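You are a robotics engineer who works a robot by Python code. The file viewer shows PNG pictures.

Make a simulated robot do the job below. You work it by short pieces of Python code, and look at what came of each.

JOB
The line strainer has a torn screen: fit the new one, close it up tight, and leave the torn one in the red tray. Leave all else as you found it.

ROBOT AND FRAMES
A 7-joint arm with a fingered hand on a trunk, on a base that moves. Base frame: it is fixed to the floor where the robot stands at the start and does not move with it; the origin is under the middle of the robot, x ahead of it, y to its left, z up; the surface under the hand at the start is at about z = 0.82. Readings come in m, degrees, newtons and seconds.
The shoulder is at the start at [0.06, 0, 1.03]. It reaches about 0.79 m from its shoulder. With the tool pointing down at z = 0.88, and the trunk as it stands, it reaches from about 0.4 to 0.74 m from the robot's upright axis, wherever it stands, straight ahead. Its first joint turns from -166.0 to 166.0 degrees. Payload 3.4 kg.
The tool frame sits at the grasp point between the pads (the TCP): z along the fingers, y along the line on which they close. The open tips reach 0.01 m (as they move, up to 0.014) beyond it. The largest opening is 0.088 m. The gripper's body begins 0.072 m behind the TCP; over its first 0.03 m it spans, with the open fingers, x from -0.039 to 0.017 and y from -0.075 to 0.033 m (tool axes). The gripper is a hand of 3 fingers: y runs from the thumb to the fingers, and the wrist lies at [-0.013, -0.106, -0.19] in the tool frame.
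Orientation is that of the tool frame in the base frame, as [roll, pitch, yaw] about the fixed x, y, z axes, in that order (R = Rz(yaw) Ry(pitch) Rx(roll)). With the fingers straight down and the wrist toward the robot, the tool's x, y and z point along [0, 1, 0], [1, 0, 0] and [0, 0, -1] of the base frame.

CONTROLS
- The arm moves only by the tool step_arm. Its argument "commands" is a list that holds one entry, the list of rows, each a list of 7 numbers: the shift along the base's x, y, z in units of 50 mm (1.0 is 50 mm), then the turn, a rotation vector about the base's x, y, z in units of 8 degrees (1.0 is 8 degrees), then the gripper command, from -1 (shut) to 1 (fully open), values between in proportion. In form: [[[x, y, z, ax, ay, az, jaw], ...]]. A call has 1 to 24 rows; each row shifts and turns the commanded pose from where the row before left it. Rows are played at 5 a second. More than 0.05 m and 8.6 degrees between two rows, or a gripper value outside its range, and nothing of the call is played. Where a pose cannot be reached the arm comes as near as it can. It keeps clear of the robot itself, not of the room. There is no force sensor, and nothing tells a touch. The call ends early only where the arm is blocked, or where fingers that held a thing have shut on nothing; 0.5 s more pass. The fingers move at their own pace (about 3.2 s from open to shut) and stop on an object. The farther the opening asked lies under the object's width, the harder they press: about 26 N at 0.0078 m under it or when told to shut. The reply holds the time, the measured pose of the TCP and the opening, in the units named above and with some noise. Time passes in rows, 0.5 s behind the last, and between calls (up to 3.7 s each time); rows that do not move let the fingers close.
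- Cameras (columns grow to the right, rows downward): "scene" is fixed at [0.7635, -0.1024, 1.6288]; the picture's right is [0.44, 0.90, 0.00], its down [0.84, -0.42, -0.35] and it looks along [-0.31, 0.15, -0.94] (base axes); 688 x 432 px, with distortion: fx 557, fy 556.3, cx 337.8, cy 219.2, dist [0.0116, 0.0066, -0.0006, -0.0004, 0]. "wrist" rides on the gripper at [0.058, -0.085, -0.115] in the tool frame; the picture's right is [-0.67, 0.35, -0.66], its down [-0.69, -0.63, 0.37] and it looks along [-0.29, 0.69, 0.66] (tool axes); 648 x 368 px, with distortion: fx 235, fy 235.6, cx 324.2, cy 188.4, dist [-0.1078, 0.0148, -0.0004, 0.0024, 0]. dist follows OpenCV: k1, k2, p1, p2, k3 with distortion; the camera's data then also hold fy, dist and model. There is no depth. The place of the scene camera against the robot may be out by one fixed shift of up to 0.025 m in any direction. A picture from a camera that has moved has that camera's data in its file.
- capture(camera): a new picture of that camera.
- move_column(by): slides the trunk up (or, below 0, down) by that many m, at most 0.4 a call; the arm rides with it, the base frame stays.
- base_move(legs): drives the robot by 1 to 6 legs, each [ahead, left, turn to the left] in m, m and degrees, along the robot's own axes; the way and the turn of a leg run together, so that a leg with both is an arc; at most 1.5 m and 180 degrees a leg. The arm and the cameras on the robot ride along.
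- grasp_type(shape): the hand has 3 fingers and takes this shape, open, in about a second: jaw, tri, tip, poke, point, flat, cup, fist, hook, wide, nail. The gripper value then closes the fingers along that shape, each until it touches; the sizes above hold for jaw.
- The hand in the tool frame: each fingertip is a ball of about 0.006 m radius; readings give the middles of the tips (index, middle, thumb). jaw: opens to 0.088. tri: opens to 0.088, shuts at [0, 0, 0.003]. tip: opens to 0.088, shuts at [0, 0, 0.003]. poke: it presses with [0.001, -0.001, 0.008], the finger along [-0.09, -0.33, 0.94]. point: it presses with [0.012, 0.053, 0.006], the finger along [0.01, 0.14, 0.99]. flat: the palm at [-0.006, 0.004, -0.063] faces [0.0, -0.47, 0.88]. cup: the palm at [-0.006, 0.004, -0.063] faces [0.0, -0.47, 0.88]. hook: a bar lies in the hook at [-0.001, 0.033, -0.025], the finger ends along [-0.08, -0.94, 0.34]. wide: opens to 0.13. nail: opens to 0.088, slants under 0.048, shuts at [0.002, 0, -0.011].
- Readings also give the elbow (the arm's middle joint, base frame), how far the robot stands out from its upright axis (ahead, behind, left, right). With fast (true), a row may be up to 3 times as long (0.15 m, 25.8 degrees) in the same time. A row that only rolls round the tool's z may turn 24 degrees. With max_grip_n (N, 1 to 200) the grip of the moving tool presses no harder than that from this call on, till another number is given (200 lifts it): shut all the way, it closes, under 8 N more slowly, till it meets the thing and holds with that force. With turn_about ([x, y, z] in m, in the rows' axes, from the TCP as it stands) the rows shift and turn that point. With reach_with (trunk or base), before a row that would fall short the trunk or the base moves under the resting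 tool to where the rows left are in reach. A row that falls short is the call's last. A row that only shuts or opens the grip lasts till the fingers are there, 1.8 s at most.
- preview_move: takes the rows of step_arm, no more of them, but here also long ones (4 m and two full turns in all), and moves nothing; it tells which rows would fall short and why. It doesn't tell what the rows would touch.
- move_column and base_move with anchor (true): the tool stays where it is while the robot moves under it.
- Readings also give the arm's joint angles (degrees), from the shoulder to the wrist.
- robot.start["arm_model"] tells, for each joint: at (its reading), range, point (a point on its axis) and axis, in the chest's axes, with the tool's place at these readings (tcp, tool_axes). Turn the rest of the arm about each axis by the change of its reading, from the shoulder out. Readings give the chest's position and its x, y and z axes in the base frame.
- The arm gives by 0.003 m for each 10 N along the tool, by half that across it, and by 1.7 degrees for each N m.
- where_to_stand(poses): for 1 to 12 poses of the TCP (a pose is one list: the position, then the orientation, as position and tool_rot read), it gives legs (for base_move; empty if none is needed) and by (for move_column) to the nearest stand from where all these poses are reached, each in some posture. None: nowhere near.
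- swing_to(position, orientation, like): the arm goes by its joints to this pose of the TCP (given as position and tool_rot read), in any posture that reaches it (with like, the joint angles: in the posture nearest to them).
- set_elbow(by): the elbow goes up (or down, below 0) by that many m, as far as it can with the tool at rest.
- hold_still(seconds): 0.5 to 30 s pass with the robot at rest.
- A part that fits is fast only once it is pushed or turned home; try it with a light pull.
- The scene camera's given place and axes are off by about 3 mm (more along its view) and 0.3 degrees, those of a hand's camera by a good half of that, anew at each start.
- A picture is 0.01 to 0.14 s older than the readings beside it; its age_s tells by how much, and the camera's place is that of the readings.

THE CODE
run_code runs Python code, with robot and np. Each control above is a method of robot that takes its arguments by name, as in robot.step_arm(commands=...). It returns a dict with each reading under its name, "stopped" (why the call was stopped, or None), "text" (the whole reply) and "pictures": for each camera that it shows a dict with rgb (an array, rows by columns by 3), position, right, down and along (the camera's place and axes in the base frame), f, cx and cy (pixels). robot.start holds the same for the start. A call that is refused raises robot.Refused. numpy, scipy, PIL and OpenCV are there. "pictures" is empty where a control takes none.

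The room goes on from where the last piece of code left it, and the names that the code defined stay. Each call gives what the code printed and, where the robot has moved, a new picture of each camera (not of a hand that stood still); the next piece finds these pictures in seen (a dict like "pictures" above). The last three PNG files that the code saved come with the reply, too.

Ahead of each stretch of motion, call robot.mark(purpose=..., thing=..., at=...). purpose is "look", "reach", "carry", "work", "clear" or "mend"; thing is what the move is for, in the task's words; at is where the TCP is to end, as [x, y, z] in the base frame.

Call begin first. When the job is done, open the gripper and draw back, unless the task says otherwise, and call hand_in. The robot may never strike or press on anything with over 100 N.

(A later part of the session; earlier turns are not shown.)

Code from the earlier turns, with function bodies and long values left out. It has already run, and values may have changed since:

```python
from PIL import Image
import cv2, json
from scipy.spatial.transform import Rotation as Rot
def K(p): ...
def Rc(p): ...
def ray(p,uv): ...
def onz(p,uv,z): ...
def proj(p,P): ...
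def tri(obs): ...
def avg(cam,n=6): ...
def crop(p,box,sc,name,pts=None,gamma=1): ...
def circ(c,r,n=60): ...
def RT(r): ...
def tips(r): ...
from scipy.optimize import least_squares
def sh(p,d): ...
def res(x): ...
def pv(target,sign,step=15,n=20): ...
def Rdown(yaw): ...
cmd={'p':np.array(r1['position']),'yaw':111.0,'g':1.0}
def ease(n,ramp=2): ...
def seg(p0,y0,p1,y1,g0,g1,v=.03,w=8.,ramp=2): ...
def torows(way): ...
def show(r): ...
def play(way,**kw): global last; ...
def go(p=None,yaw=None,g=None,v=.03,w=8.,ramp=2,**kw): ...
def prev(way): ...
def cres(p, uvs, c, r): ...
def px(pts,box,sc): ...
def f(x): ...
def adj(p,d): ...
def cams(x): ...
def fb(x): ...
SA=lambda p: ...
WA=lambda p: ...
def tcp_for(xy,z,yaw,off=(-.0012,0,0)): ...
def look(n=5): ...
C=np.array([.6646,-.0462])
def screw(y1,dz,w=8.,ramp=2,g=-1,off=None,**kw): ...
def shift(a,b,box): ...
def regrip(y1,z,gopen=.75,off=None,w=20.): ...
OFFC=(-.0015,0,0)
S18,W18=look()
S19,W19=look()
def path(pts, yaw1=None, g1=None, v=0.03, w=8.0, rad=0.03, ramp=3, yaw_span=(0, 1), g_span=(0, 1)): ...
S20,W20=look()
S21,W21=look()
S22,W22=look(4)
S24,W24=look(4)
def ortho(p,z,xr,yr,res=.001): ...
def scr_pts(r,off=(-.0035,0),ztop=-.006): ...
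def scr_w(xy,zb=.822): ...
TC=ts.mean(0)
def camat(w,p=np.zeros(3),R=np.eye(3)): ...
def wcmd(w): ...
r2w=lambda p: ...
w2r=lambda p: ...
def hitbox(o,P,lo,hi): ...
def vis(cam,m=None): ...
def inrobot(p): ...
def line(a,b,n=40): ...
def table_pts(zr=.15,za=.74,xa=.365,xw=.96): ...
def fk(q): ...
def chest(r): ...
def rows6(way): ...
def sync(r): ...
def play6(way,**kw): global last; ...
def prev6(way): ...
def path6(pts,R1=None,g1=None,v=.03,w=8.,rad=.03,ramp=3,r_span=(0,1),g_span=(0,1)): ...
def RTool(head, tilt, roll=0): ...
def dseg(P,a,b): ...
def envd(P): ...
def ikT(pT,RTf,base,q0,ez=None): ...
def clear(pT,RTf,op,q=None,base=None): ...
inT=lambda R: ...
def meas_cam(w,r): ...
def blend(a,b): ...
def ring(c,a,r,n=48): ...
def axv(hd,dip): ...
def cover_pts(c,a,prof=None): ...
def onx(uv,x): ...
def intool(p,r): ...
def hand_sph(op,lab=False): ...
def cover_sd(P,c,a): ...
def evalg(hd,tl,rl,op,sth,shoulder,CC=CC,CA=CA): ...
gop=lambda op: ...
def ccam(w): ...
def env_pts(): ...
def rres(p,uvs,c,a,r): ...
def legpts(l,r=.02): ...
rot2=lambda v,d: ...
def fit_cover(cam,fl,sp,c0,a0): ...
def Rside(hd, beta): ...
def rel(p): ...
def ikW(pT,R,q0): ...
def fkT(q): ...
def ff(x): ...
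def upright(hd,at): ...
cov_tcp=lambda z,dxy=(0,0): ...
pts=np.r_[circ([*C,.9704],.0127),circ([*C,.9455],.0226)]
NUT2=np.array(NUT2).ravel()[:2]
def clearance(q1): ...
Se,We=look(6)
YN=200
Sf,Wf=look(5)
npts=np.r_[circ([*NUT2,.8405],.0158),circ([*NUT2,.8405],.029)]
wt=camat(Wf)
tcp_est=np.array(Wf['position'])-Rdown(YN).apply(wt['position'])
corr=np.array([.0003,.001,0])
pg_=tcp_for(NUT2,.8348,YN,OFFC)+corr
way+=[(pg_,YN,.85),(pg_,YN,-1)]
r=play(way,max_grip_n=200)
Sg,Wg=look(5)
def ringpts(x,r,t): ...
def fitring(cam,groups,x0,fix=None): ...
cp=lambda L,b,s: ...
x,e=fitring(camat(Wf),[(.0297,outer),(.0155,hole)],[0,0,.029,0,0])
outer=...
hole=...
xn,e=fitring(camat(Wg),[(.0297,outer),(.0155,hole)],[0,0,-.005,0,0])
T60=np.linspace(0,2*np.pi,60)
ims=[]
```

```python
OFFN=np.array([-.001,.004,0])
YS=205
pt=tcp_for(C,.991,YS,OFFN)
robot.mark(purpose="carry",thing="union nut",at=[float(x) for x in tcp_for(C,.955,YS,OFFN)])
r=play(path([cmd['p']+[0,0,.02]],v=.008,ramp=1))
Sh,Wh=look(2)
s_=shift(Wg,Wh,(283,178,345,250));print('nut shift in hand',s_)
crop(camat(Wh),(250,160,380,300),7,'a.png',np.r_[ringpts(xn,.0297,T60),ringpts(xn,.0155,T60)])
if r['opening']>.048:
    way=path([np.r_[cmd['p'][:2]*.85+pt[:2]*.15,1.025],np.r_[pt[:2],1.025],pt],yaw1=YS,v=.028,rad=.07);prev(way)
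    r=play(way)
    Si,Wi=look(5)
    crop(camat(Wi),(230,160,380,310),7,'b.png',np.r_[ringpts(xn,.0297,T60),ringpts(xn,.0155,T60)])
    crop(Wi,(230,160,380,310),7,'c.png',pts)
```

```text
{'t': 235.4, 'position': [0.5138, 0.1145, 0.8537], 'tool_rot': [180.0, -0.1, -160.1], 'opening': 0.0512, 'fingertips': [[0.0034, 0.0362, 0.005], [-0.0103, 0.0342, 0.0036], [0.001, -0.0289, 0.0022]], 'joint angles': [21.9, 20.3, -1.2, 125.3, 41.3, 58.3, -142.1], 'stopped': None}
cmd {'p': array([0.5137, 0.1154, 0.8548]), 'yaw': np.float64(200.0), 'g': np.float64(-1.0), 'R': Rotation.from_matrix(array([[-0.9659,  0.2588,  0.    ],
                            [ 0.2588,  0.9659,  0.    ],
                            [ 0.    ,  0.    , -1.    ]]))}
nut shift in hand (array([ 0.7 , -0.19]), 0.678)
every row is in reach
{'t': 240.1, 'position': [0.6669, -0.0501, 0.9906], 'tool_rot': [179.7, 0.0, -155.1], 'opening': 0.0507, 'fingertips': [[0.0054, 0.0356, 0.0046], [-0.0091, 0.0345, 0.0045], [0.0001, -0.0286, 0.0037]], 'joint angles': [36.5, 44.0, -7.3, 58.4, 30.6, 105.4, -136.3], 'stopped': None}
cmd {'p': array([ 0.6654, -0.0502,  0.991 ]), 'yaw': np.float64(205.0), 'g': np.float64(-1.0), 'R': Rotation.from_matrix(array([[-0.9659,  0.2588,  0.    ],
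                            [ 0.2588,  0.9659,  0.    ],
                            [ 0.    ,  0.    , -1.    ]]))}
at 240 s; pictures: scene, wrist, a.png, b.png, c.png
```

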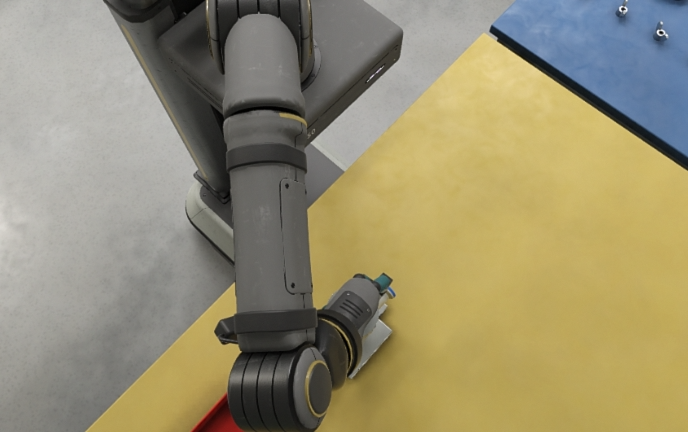

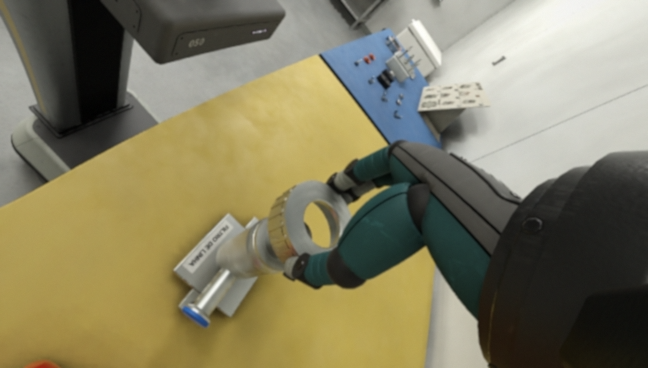

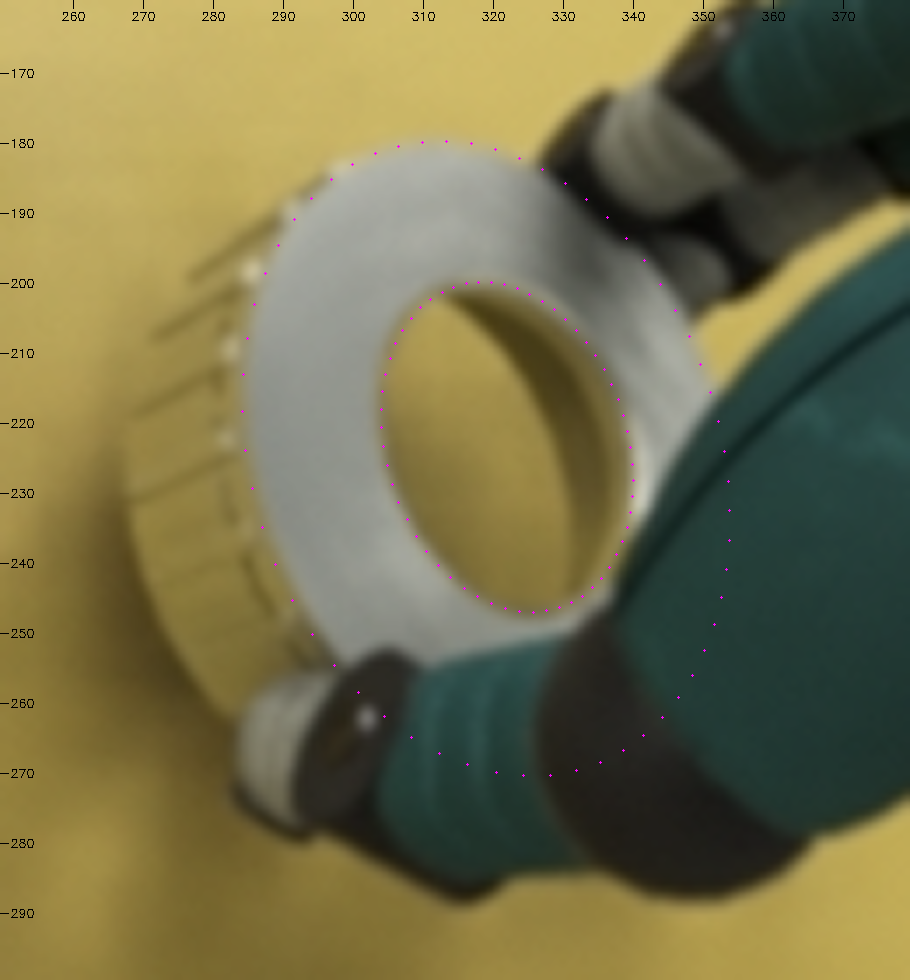

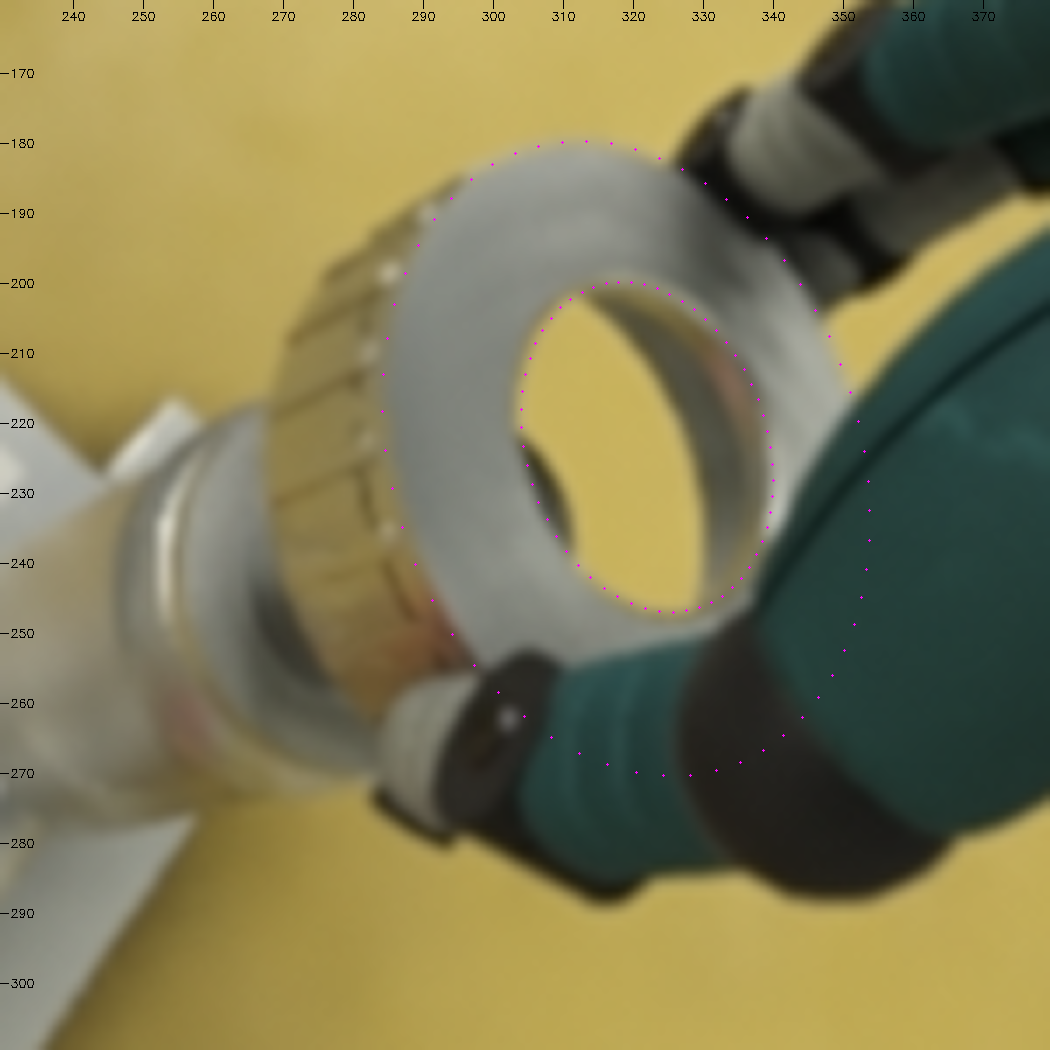

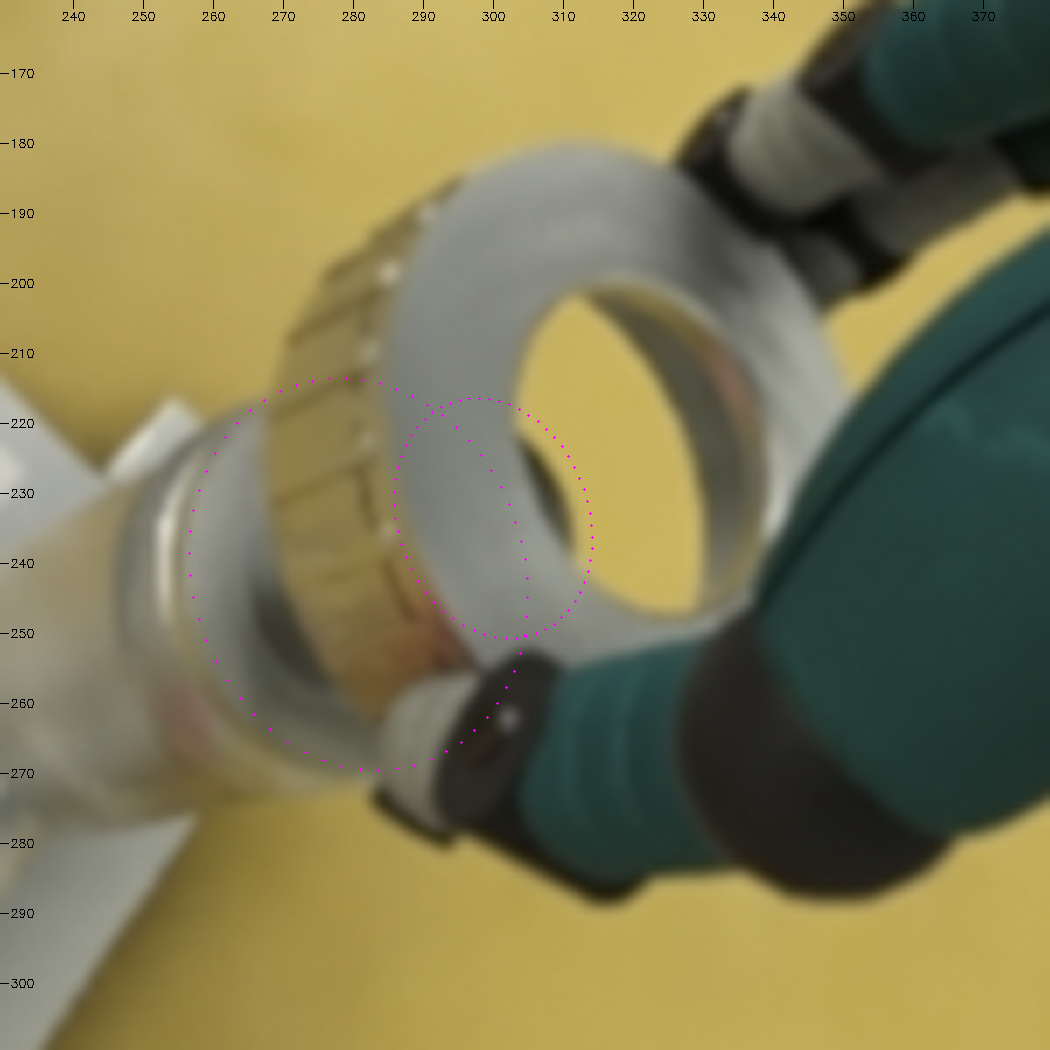

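```python
def fitax(cam,groups,x0=(0,0)):
    T=np.linspace(0,2*np.pi,1440)
    def f(x):
        res=[]
        for r_,z,P in groups:
            uv=proj(cam,np.c_[x[0]+r_*np.cos(T),x[1]+r_*np.sin(T),z+0*T+(x[2] if len(x)>2 else 0)])
            for p in P:
                d=np.linalg.norm(uv-p,axis=1);i=d.argmin();tn=uv[(i+1)%1439]-uv[i-1 if i else -2];tn/=np.linalg.norm(tn);res.append(tn[0]*(p-uv[i])[1]-tn[1]*(p-uv[i])[0])
        return np.array(res)
    o=least_squares(f,np.array(x0,float),x_scale=.001);return o.x,np.abs(o.fun).mean()
tcp_est=np.array(Wi['position'])-Rdown(YS).apply(camat(Wi)['position']);print(tcp_est,tcp_est-cmd['p'])
print('nut',fitax(camat(Wg),[(.030,-.005,outer),(.0157,-.005,hole)]))
fl=cp([(255,410),(215,445),(192,500),(183,560),(195,635),(230,700),(285,750),(350,772)],(230,160),7)
dm=cp([(522,435),(555,485),(572,535)],(230,160),7)
print('cover',fitax(camat(Wi),[(.0226,tcp_est[2]-.9455,fl)]),fitax(camat(Wi),[(.023,tcp_est[2]-.9455,fl),(.0127,tcp_est[2]-.9704,dm)]))
r=play(path([np.r_[cmd['p'][:2],.974]],v=.008,ramp=1))
Sj,Wj=look(5)
crop(camat(Wj),(230,160,380,310),7,'b.png',np.r_[ringpts(xn,.0297,T60),ringpts(xn,.0155,T60)])
crop(Wj,(230,160,380,310),7,'c.png',pts)
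```

```text
[ 0.665  -0.0511  0.9908] [-0.0004 -0.0008 -0.0002]
nut (array([-0.0008,  0.0046]), np.float64(0.5270633314058788))
cover (array([-0.0013,  0.003 ]), np.float64(0.16646474175820147)) (array([-0.0013,  0.0026]), np.float64(1.1515805787698834))
{'t': 241.3, 'position': [0.6649, -0.0496, 0.9749], 'tool_rot': [179.7, 0.0, -155.1], 'opening': 0.0507, 'fingertips': [[0.0054, 0.0356, 0.0046], [-0.0091, 0.0345, 0.0045], [0.0001, -0.0286, 0.0037]], 'joint angles': [36.5, 44.7, -7.2, 60.4, 30.3, 103.1, -137.5], 'stopped': None}
cmd {'p': array([ 0.6654, -0.0502,  0.974 ]), 'yaw': np.float64(205.0), 'g': np.float64(-1.0), 'R': Rotation.from_matrix(array([[-0.9659,  0.2588,  0.    ],
                            [ 0.2588,  0.9659,  0.    ],
                            [ 0.    ,  0.    , -1.    ]]))}
at 241 s; pictures: scene, wrist, b.png, c.png
```

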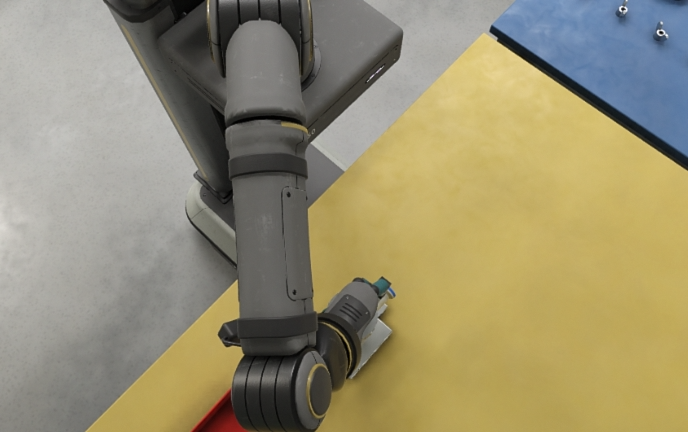

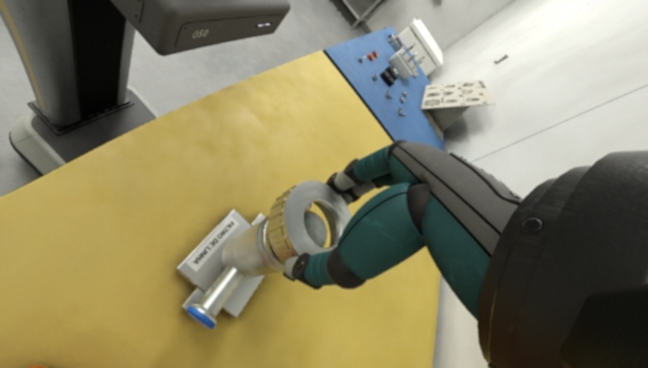

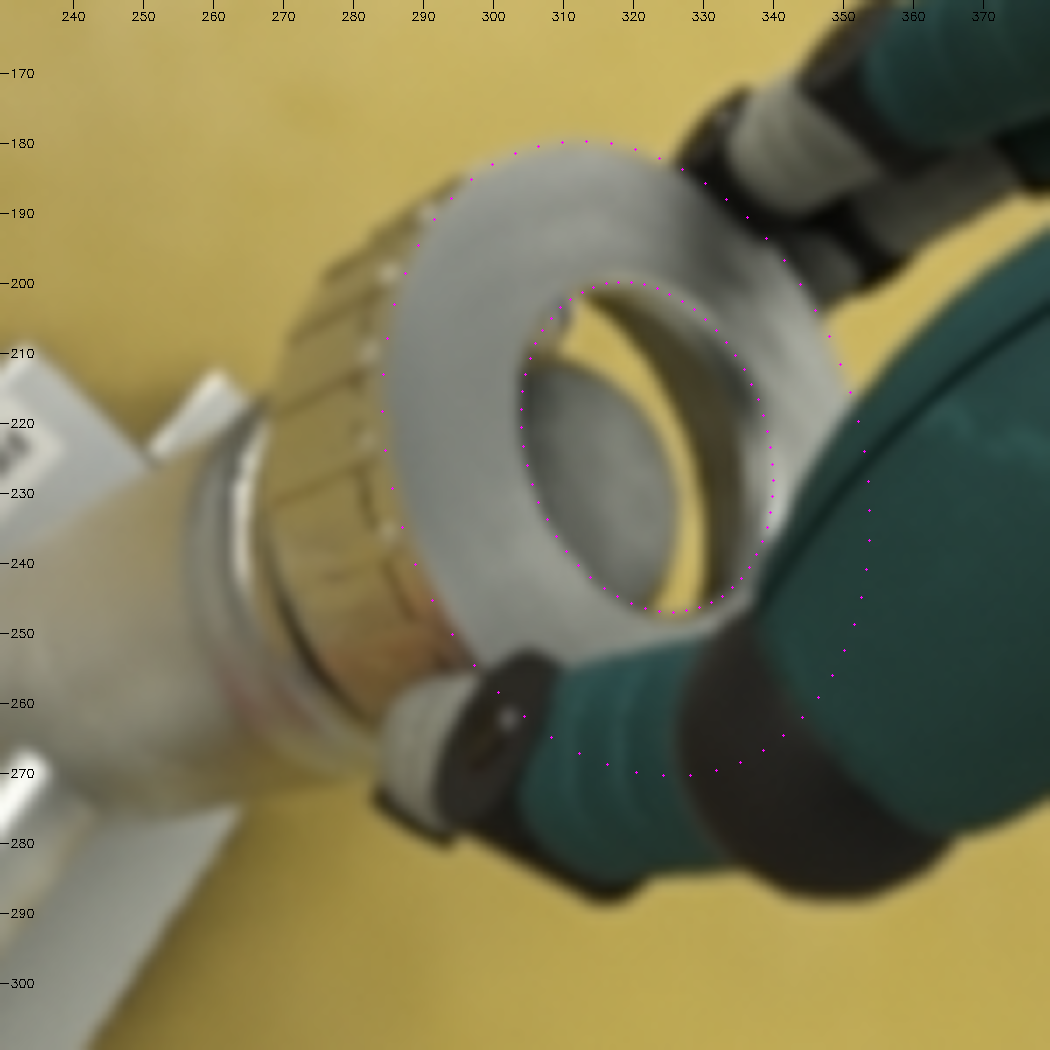

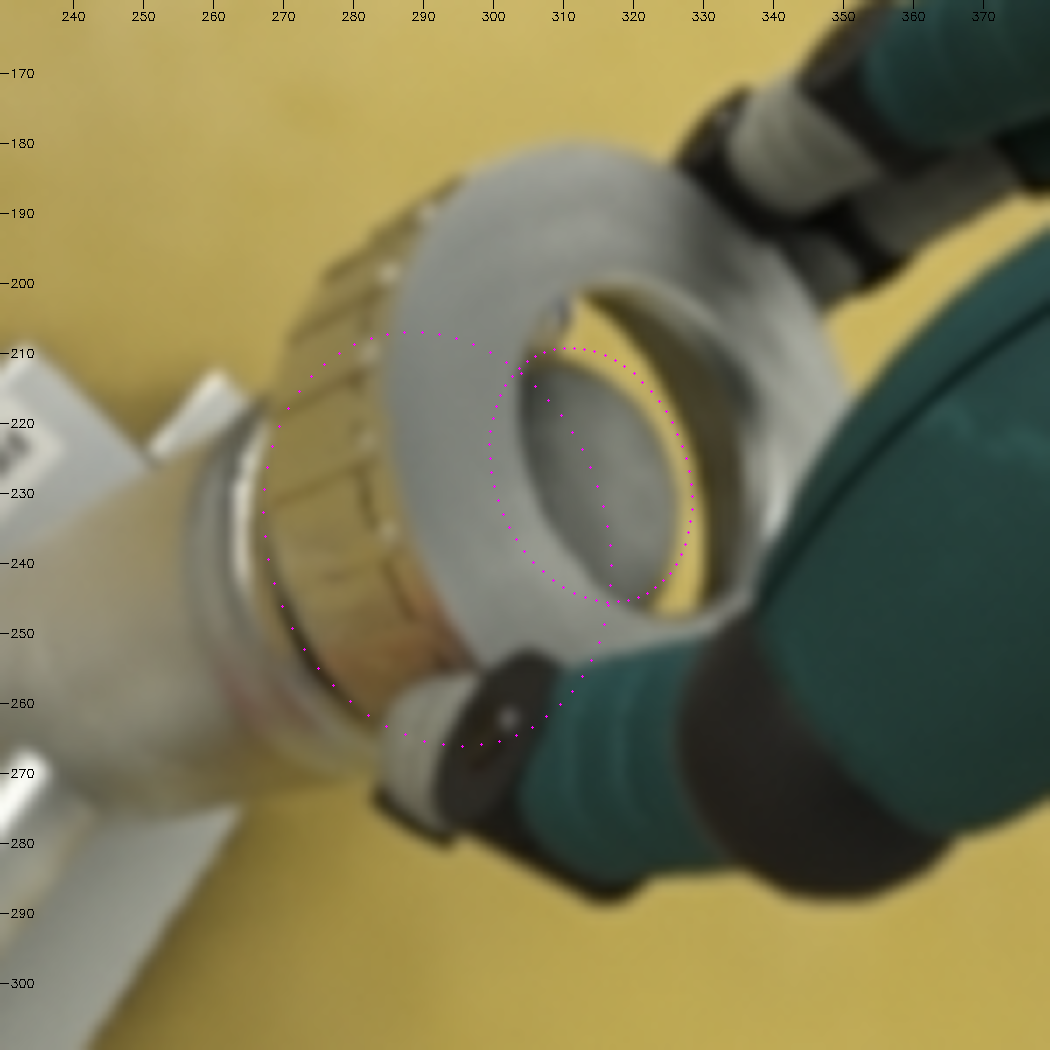

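```python
tj=np.array(Wj['position'])-Rdown(YS).apply(camat(Wj)['position']);print(tj,tj-cmd['p'])
dm=cp([(550,360),(590,370),(630,397),(660,440),(677,490),(678,535),(668,578),(652,605)],(230,160),7)
for rr in (.0127,.0135,.014,.0145):
    print(rr,fitax(camat(Wj),[(rr,tj[2]-.9704,dm)]),fitax(camat(Wj),[(rr,tj[2]-.969,dm)]))
crop(W19,(230,160,380,310),7,'a.png');crop(W18,(230,160,380,310),7,'b.png');crop(W24,(230,160,380,310),7,'c.png')
for w in (W18,W19,W24): print(w['position'])
```

```text
[ 0.6652 -0.0516  0.9743] [-0.0002 -0.0013  0.0003]
0.0127 (array([-0.0007,  0.0014]), np.float64(0.2218340592045269)) (array([-0.0015,  0.0026]), np.float64(0.28829547029550584))
0.0135 (array([-0.0001,  0.0005]), np.float64(0.15812430461707075)) (array([-0.0009,  0.0017]), np.float64(0.09954516536489261))
0.014 (array([ 0.0003, -0.0001]), np.float64(0.33016658788021425)) (array([-0.0005,  0.0011]), np.float64(0.27653660518102285))
0.0145 (array([ 0.0006, -0.0007]), np.float64(0.4920695240299031)) (array([-0.0002,  0.0005]), np.float64(0.4361411502270516))
[ 0.5607 -0.0756  1.073 ]
[ 0.5616 -0.0762  1.0771]
[ 0.5584 -0.0481  1.0773]
at 241 s; pictures: a.png, b.png, c.png
```

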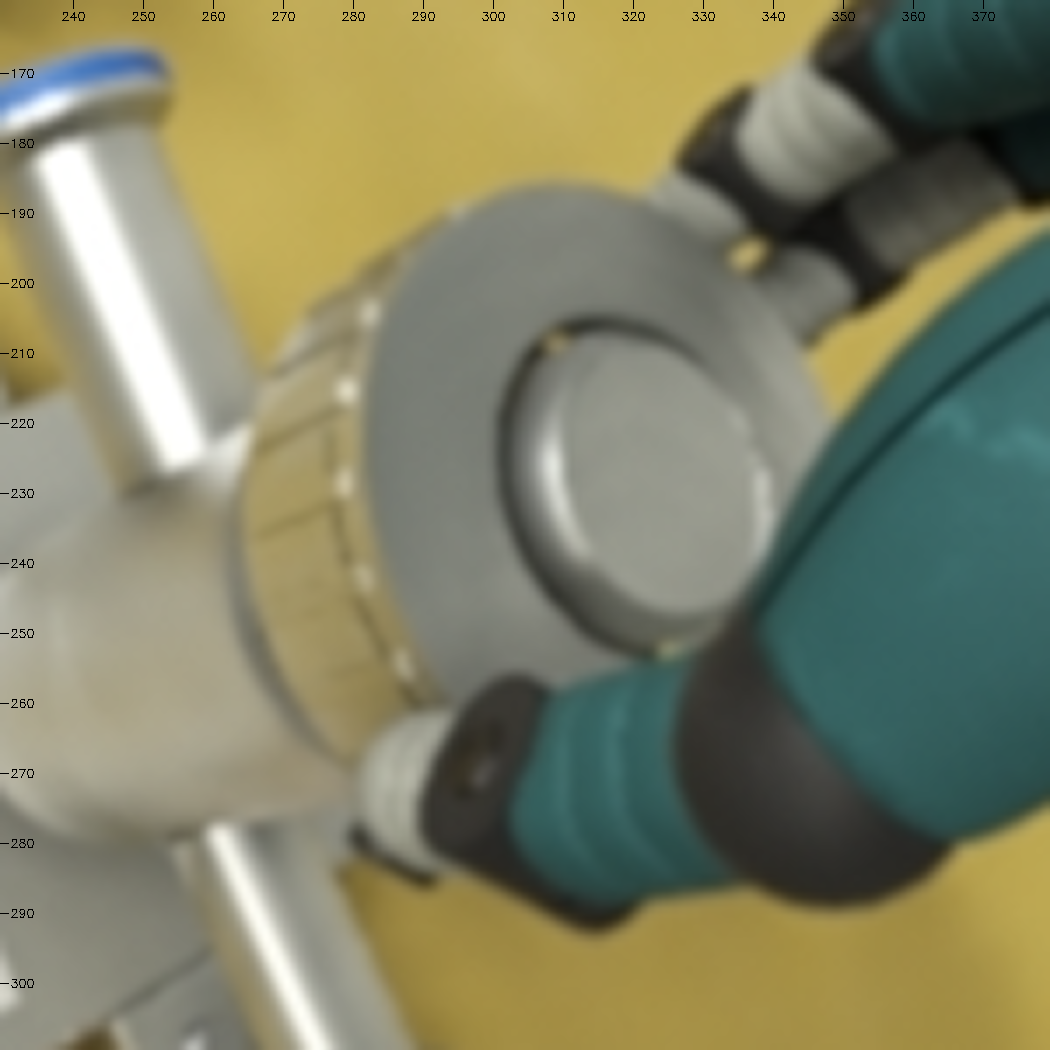

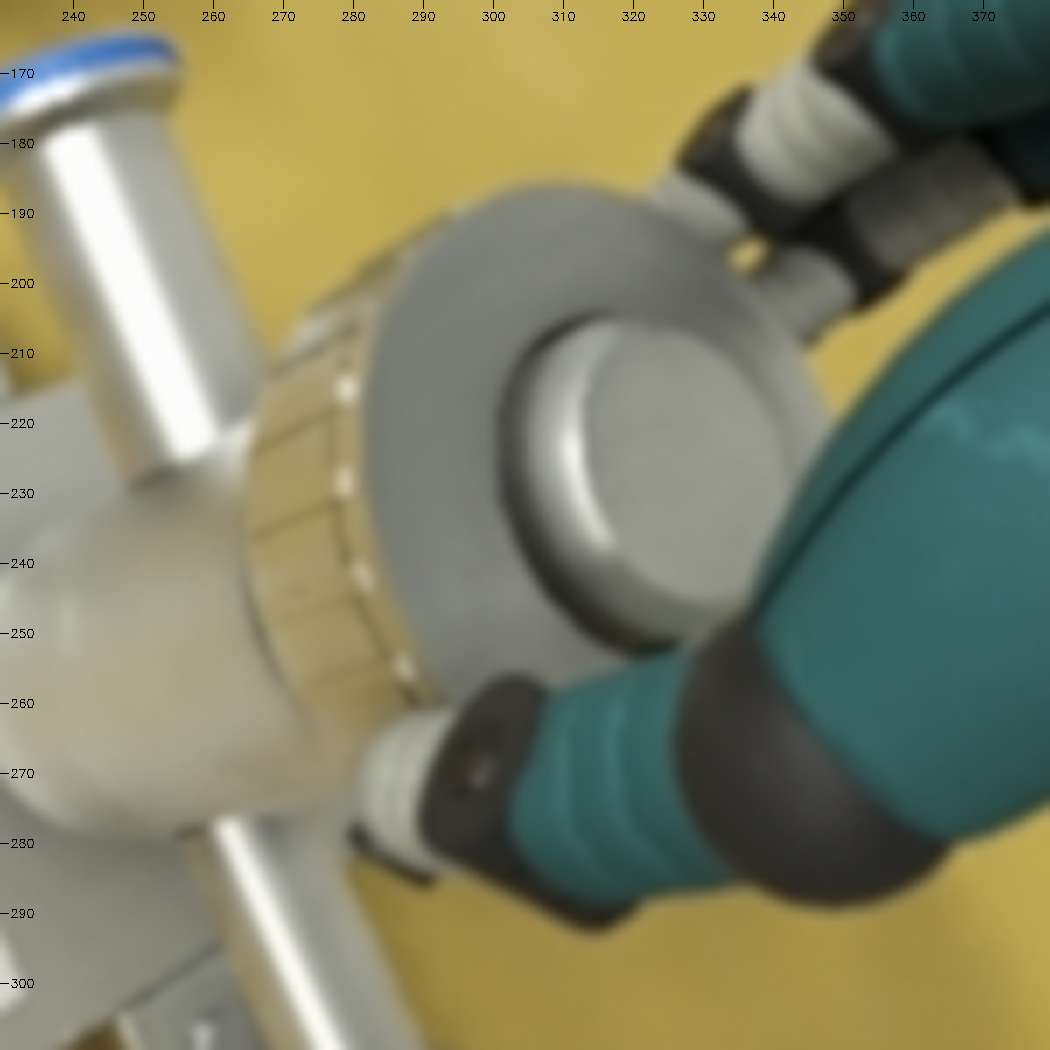

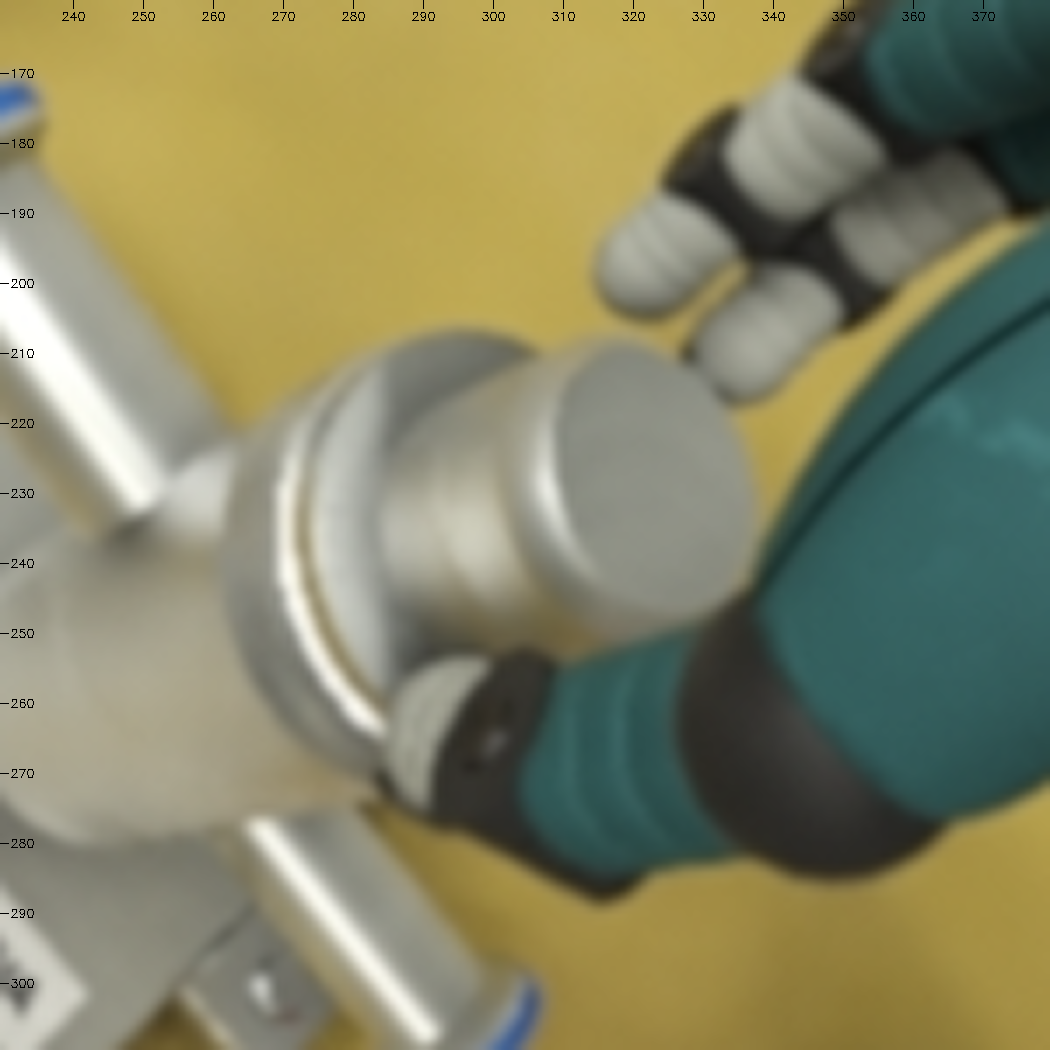

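```python
b=(230,160)
for nm,w,dmp in (('W19',W19,[(600,335),(650,343),(700,372),(740,420),(765,480),(770,525)]),('W18',W18,[(640,320),(690,332),(735,365),(770,415),(788,465)]),('W24',W24,[(605,338),(645,343),(690,370),(725,415),(750,470),(757,520),(745,575)])):
    tz=w['position'][2]+TC[2]
    print(nm,tz,'dome',fitax(camat(w),[(.0132,tz-.9695,cp(dmp,b,7))]))
o19=cp([(555,183),(470,205),(405,270),(372,350),(363,450),(378,560),(410,650),(640,200),(760,300),(825,405)],b,7)
h19=cp([(600,315),(535,345),(503,410),(500,490),(530,570),(580,632),(640,657),(680,340)],b,7)
for z in (-.003,-.004,-.005,-.006): print(z,'nut19',fitax(camat(W19),[(.030,z,o19),(.0157,z,h19)]),'now',fitax(camat(Wg),[(.030,z,outer),(.0157,z,hole)]))
print('free z',fitax(camat(W19),[(.030,0,o19),(.0157,0,h19)],(0,0,-.004)),fitax(camat(Wg),[(.030,0,outer),(.0157,0,hole)],(0,0.004,-.004)))
print('dome now',fitax(camat(Wj),[(.0132,tj[2]-.9695,dm)]))
print('cam z at set-down W21',W21['position'][2]+TC[2],'W22',W22['position'][2]+TC[2],'pick',Wg['position'][2]+TC[2])
```

```text
W19 0.9619589534178228 dome (array([-0.0015,  0.    ]), np.float64(0.608101818419426))
W18 0.9578574535662516 dome (array([-0.0008, -0.0004]), np.float64(0.21794174441012742))
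W24 0.9621568895782675 dome (array([-0.0007, -0.0009]), np.float64(0.22218168745380013))
-0.003 nut19 (array([-0.0019,  0.0011]), np.float64(0.4716833927748567)) now (array([-0.0016,  0.0062]), np.float64(0.7140648341250069))
-0.004 nut19 (array([-0.0016,  0.0004]), np.float64(0.48817446047101143)) now (array([-0.0012,  0.0054]), np.float64(0.5930990716000191))
-0.005 nut19 (array([-0.0013, -0.0004]), np.float64(0.5412857473837432)) now (array([-0.0008,  0.0046]), np.float64(0.5270633314058788))
-0.006 nut19 (array([-0.001 , -0.0011]), np.float64(0.6223974230269721)) now (array([-0.0005,  0.0038]), np.float64(0.48482766465787347))
free z (array([-0.0016,  0.0004, -0.004 ]), np.float64(0.4873511942783806)) (array([-0.0005,  0.0038, -0.006 ]), np.float64(0.4848727470719759))
dome now (array([-0.0008,  0.0016]), np.float64(0.08784352750002428))
cam z at set-down W21 0.8372668049966918 W22 0.8357707876361726 pick 0.8355645261348377
at 241 s; pictures: none, as the robot has not moved
```

```python
d=Rdown(YS).apply([-.0005,-.0015,0])
p=cmd['p']+d
r=play([(np.r_[p[:2],z],YS,-1) for z in (.972,.969,.966,.963,.960)])
Sk,Wk=look(5)
tk=np.array(Wk['position'])-Rdown(YS).apply(TC);print(tk,tk-cmd['p'])
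crop(camat(Wk),(230,160,380,310),7,'b.png',np.r_[ringpts(xn,.0297,T60),ringpts(xn,.0155,T60)])
```

```text
{'t': 242.6, 'position': [0.6669, -0.0525, 0.9606], 'tool_rot': [179.7, 0.0, -155.1], 'opening': 0.0507, 'fingertips': [[0.0054, 0.0356, 0.0046], [-0.0091, 0.0345, 0.0045], [0.0001, -0.0286, 0.0037]], 'joint angles': [36.6, 45.7, -7.1, 61.2, 30.1, 101.4, -138.4], 'stopped': None}
cmd {'p': array([ 0.6665, -0.0514,  0.96  ]), 'yaw': 205, 'g': -1, 'R': Rotation.from_matrix(array([[-0.9659,  0.2588,  0.    ],
                            [ 0.2588,  0.9659,  0.    ],
                            [ 0.    ,  0.    , -1.    ]]))}
[ 0.6657 -0.051   0.9602] [-0.0008  0.0004  0.0002]
at 243 s; pictures: scene, wrist, b.png
```

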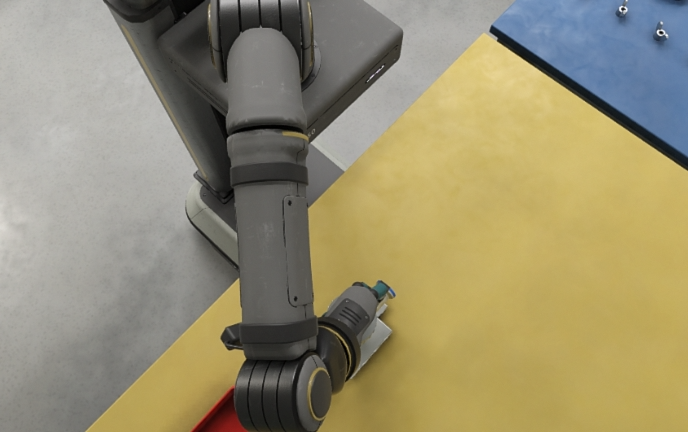

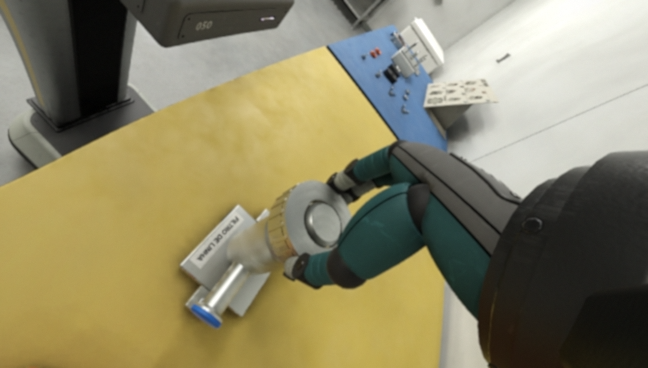

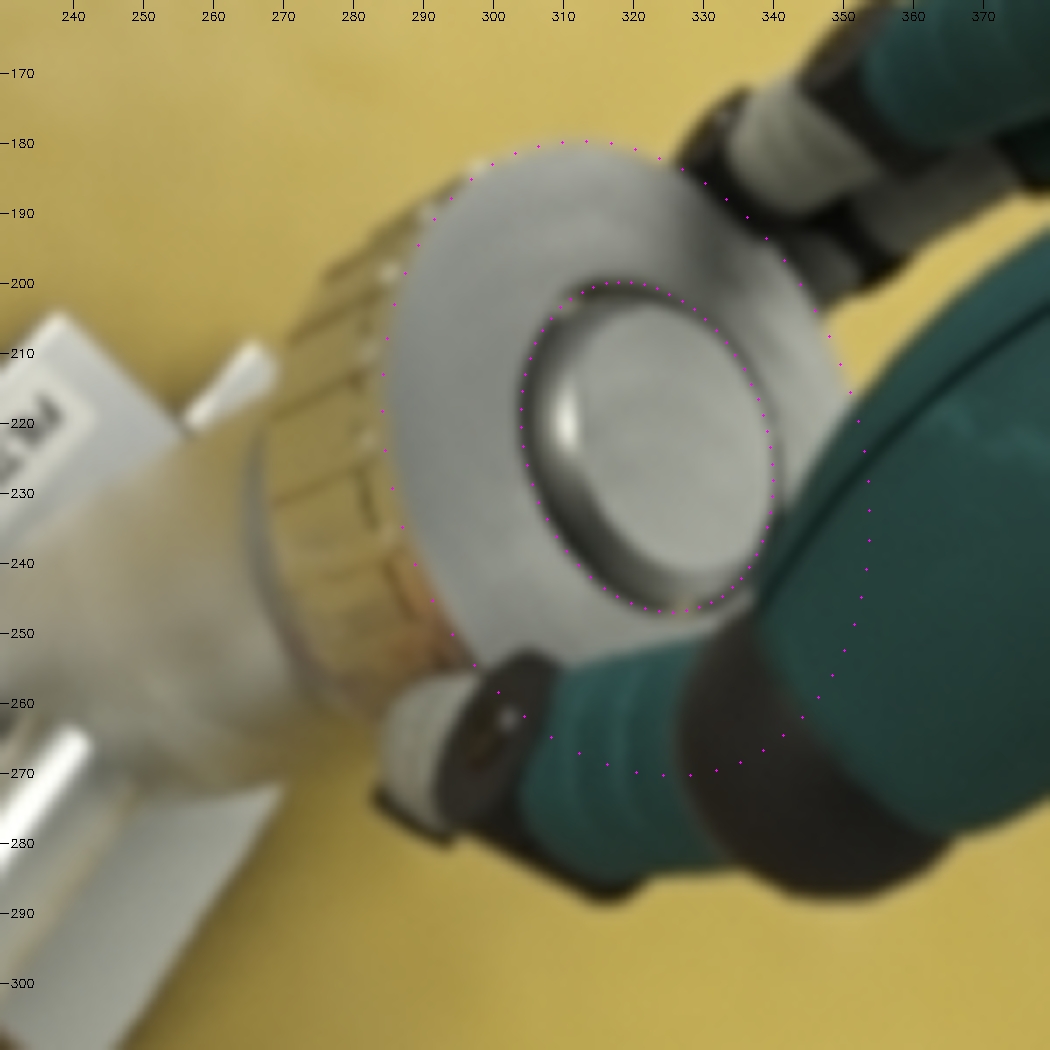

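```python
OFFN=np.array([-.0006,.004,0])
p=cmd['p'].copy()
r=play([(np.r_[p[:2],z],YS,-1) for z in (.9575,.955,.9535)])
Sl,Wl=look(4)
print(np.array(Wl['position'])-Rdown(YS).apply(TC)-cmd['p'])
crop(camat(Wl),(230,160,380,310),7,'a.png',np.r_[ringpts(xn,.0297,T60),ringpts(xn,.0155,T60)])
def stroke(y1,dz,off,c1=(0,0),w=8.,ramp=2):
    y0=cmd['yaw'];z0=cmd['p'][2];c0=(cmd['p']-tcp_for(C,z0,y0,off))[:2]
    way=[]
    for q,y,_ in seg([*c0,z0],y0,[*c1,z0+dz],y1,-1,-1,w=w,ramp=ramp):
        way.append((tcp_for(C+q[:2],q[2],y,off),y,-1))
    return way
way=stroke(-55,-.003,OFFN);print(len(way))
prev(way[1::2])
```

```text
{'t': 243.6, 'position': [0.6671, -0.0507, 0.953], 'tool_rot': [179.7, 0.0, -155.1], 'opening': 0.0507, 'fingertips': [[0.0054, 0.0356, 0.0046], [-0.0087, 0.0351, 0.0043], [0.0001, -0.0286, 0.0037]], 'joint angles': [36.6, 46.1, -7.0, 61.8, 30.1, 100.5, -138.8], 'stopped': None}
cmd {'p': array([ 0.6665, -0.0514,  0.9535]), 'yaw': 205, 'g': -1, 'R': Rotation.from_matrix(array([[-0.9659,  0.2588,  0.    ],
                            [ 0.2588,  0.9659,  0.    ],
                            [ 0.    ,  0.    , -1.    ]]))}
[-0.0009  0.0011 -0.0004]
35
every row is in reach
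at 244 s; pictures: scene, wrist, a.png
```

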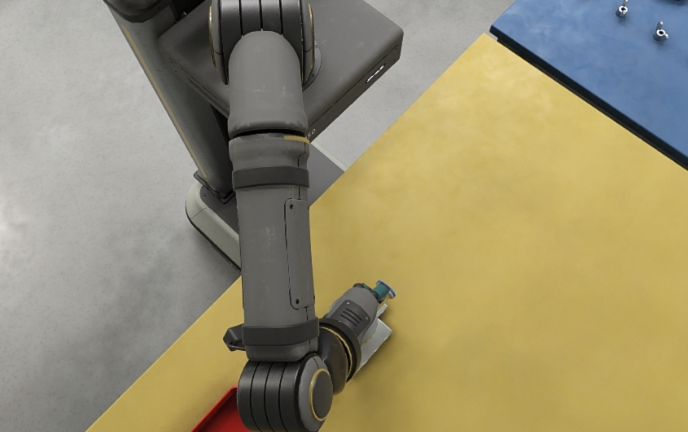

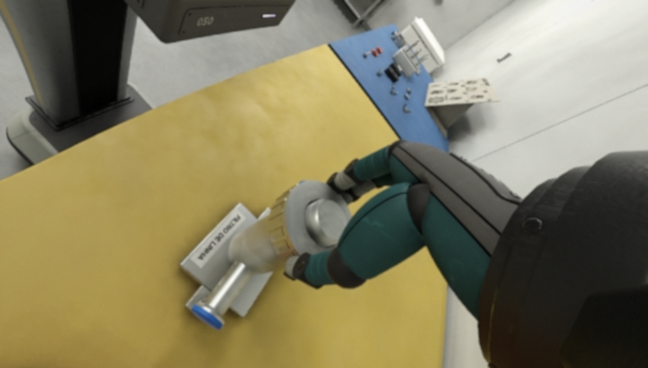

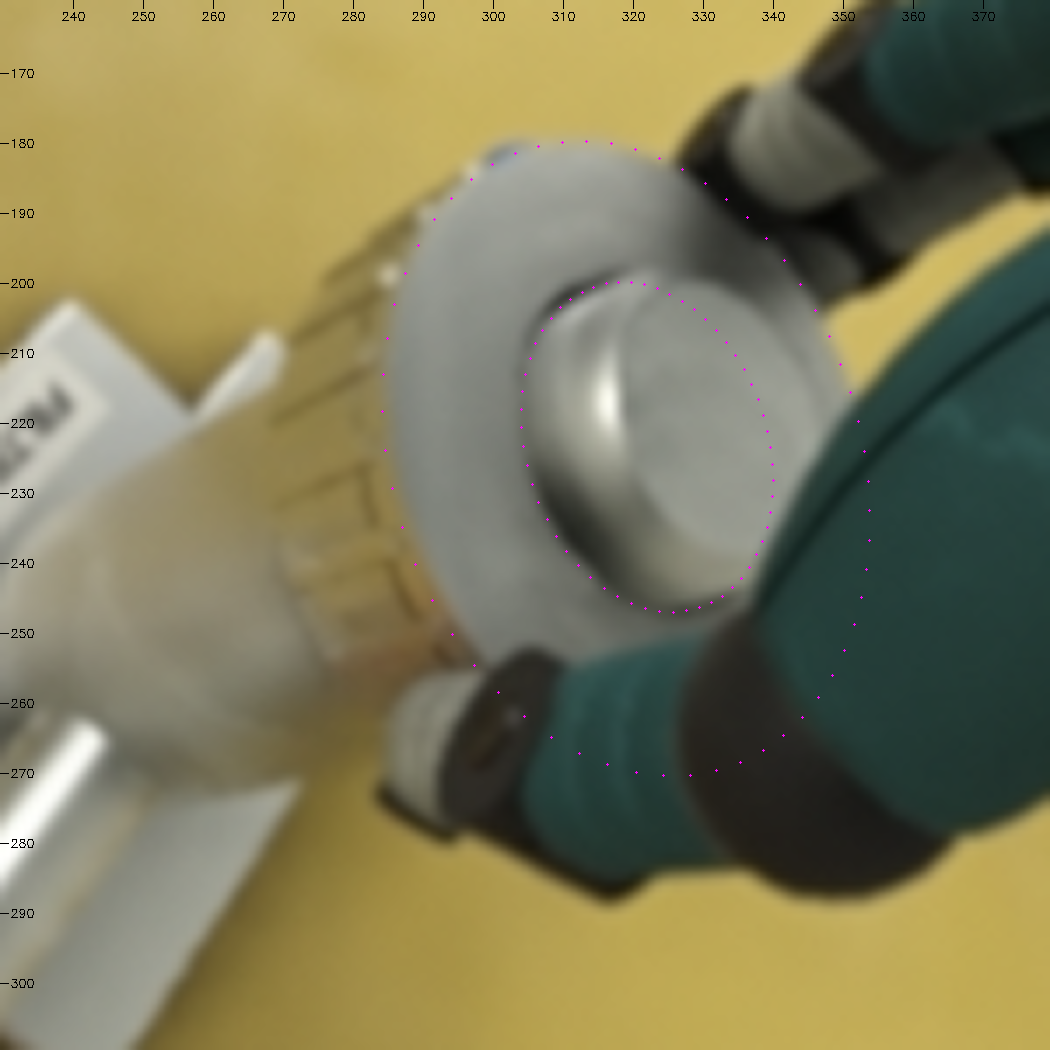

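```python
robot.mark(purpose="work",thing="union nut",at=[float(x) for x in tcp_for(C,.9505,-55,OFFN)])
way=stroke(-55,-.003,OFFN)
r=play(way[:18])
Sm,Wm=look(3)
print(np.array(Wm['position'])-Rdown(cmd['yaw']).apply(TC)-cmd['p'])
crop(camat(Wm),(230,160,380,310),7,'a.png',np.r_[ringpts(xn,.0297,T60),ringpts(xn,.0155,T60)])
crop(Sm,(296,269,406,369),8,'b.png',np.r_[circ([*C,.9704],.0127),circ([*C,.958],.03)])
```

```text
{'t': 247.9, 'position': [0.6615, -0.0452, 0.9507], 'tool_rot': [179.8, -0.2, 71.0], 'opening': 0.0507, 'fingertips': [[0.0033, 0.0364, 0.0055], [-0.0107, 0.0351, 0.0044], [0.0007, -0.029, 0.0032]], 'joint angles': [-2.8, 6.5, -34.6, 122.4, -6.7, 15.5, 15.3], 'stopped': None}
cmd {'p': array([ 0.6614, -0.045 ,  0.952 ]), 'yaw': np.float64(71.06060606060606), 'g': -1, 'R': Rotation.from_matrix(array([[-0.9659,  0.2588,  0.    ],
                            [ 0.2588,  0.9659,  0.    ],
                            [ 0.    ,  0.    , -1.    ]]))}
[ 0.0003 -0.0006 -0.0009]
at 248 s; pictures: scene, wrist, a.png, b.png
```

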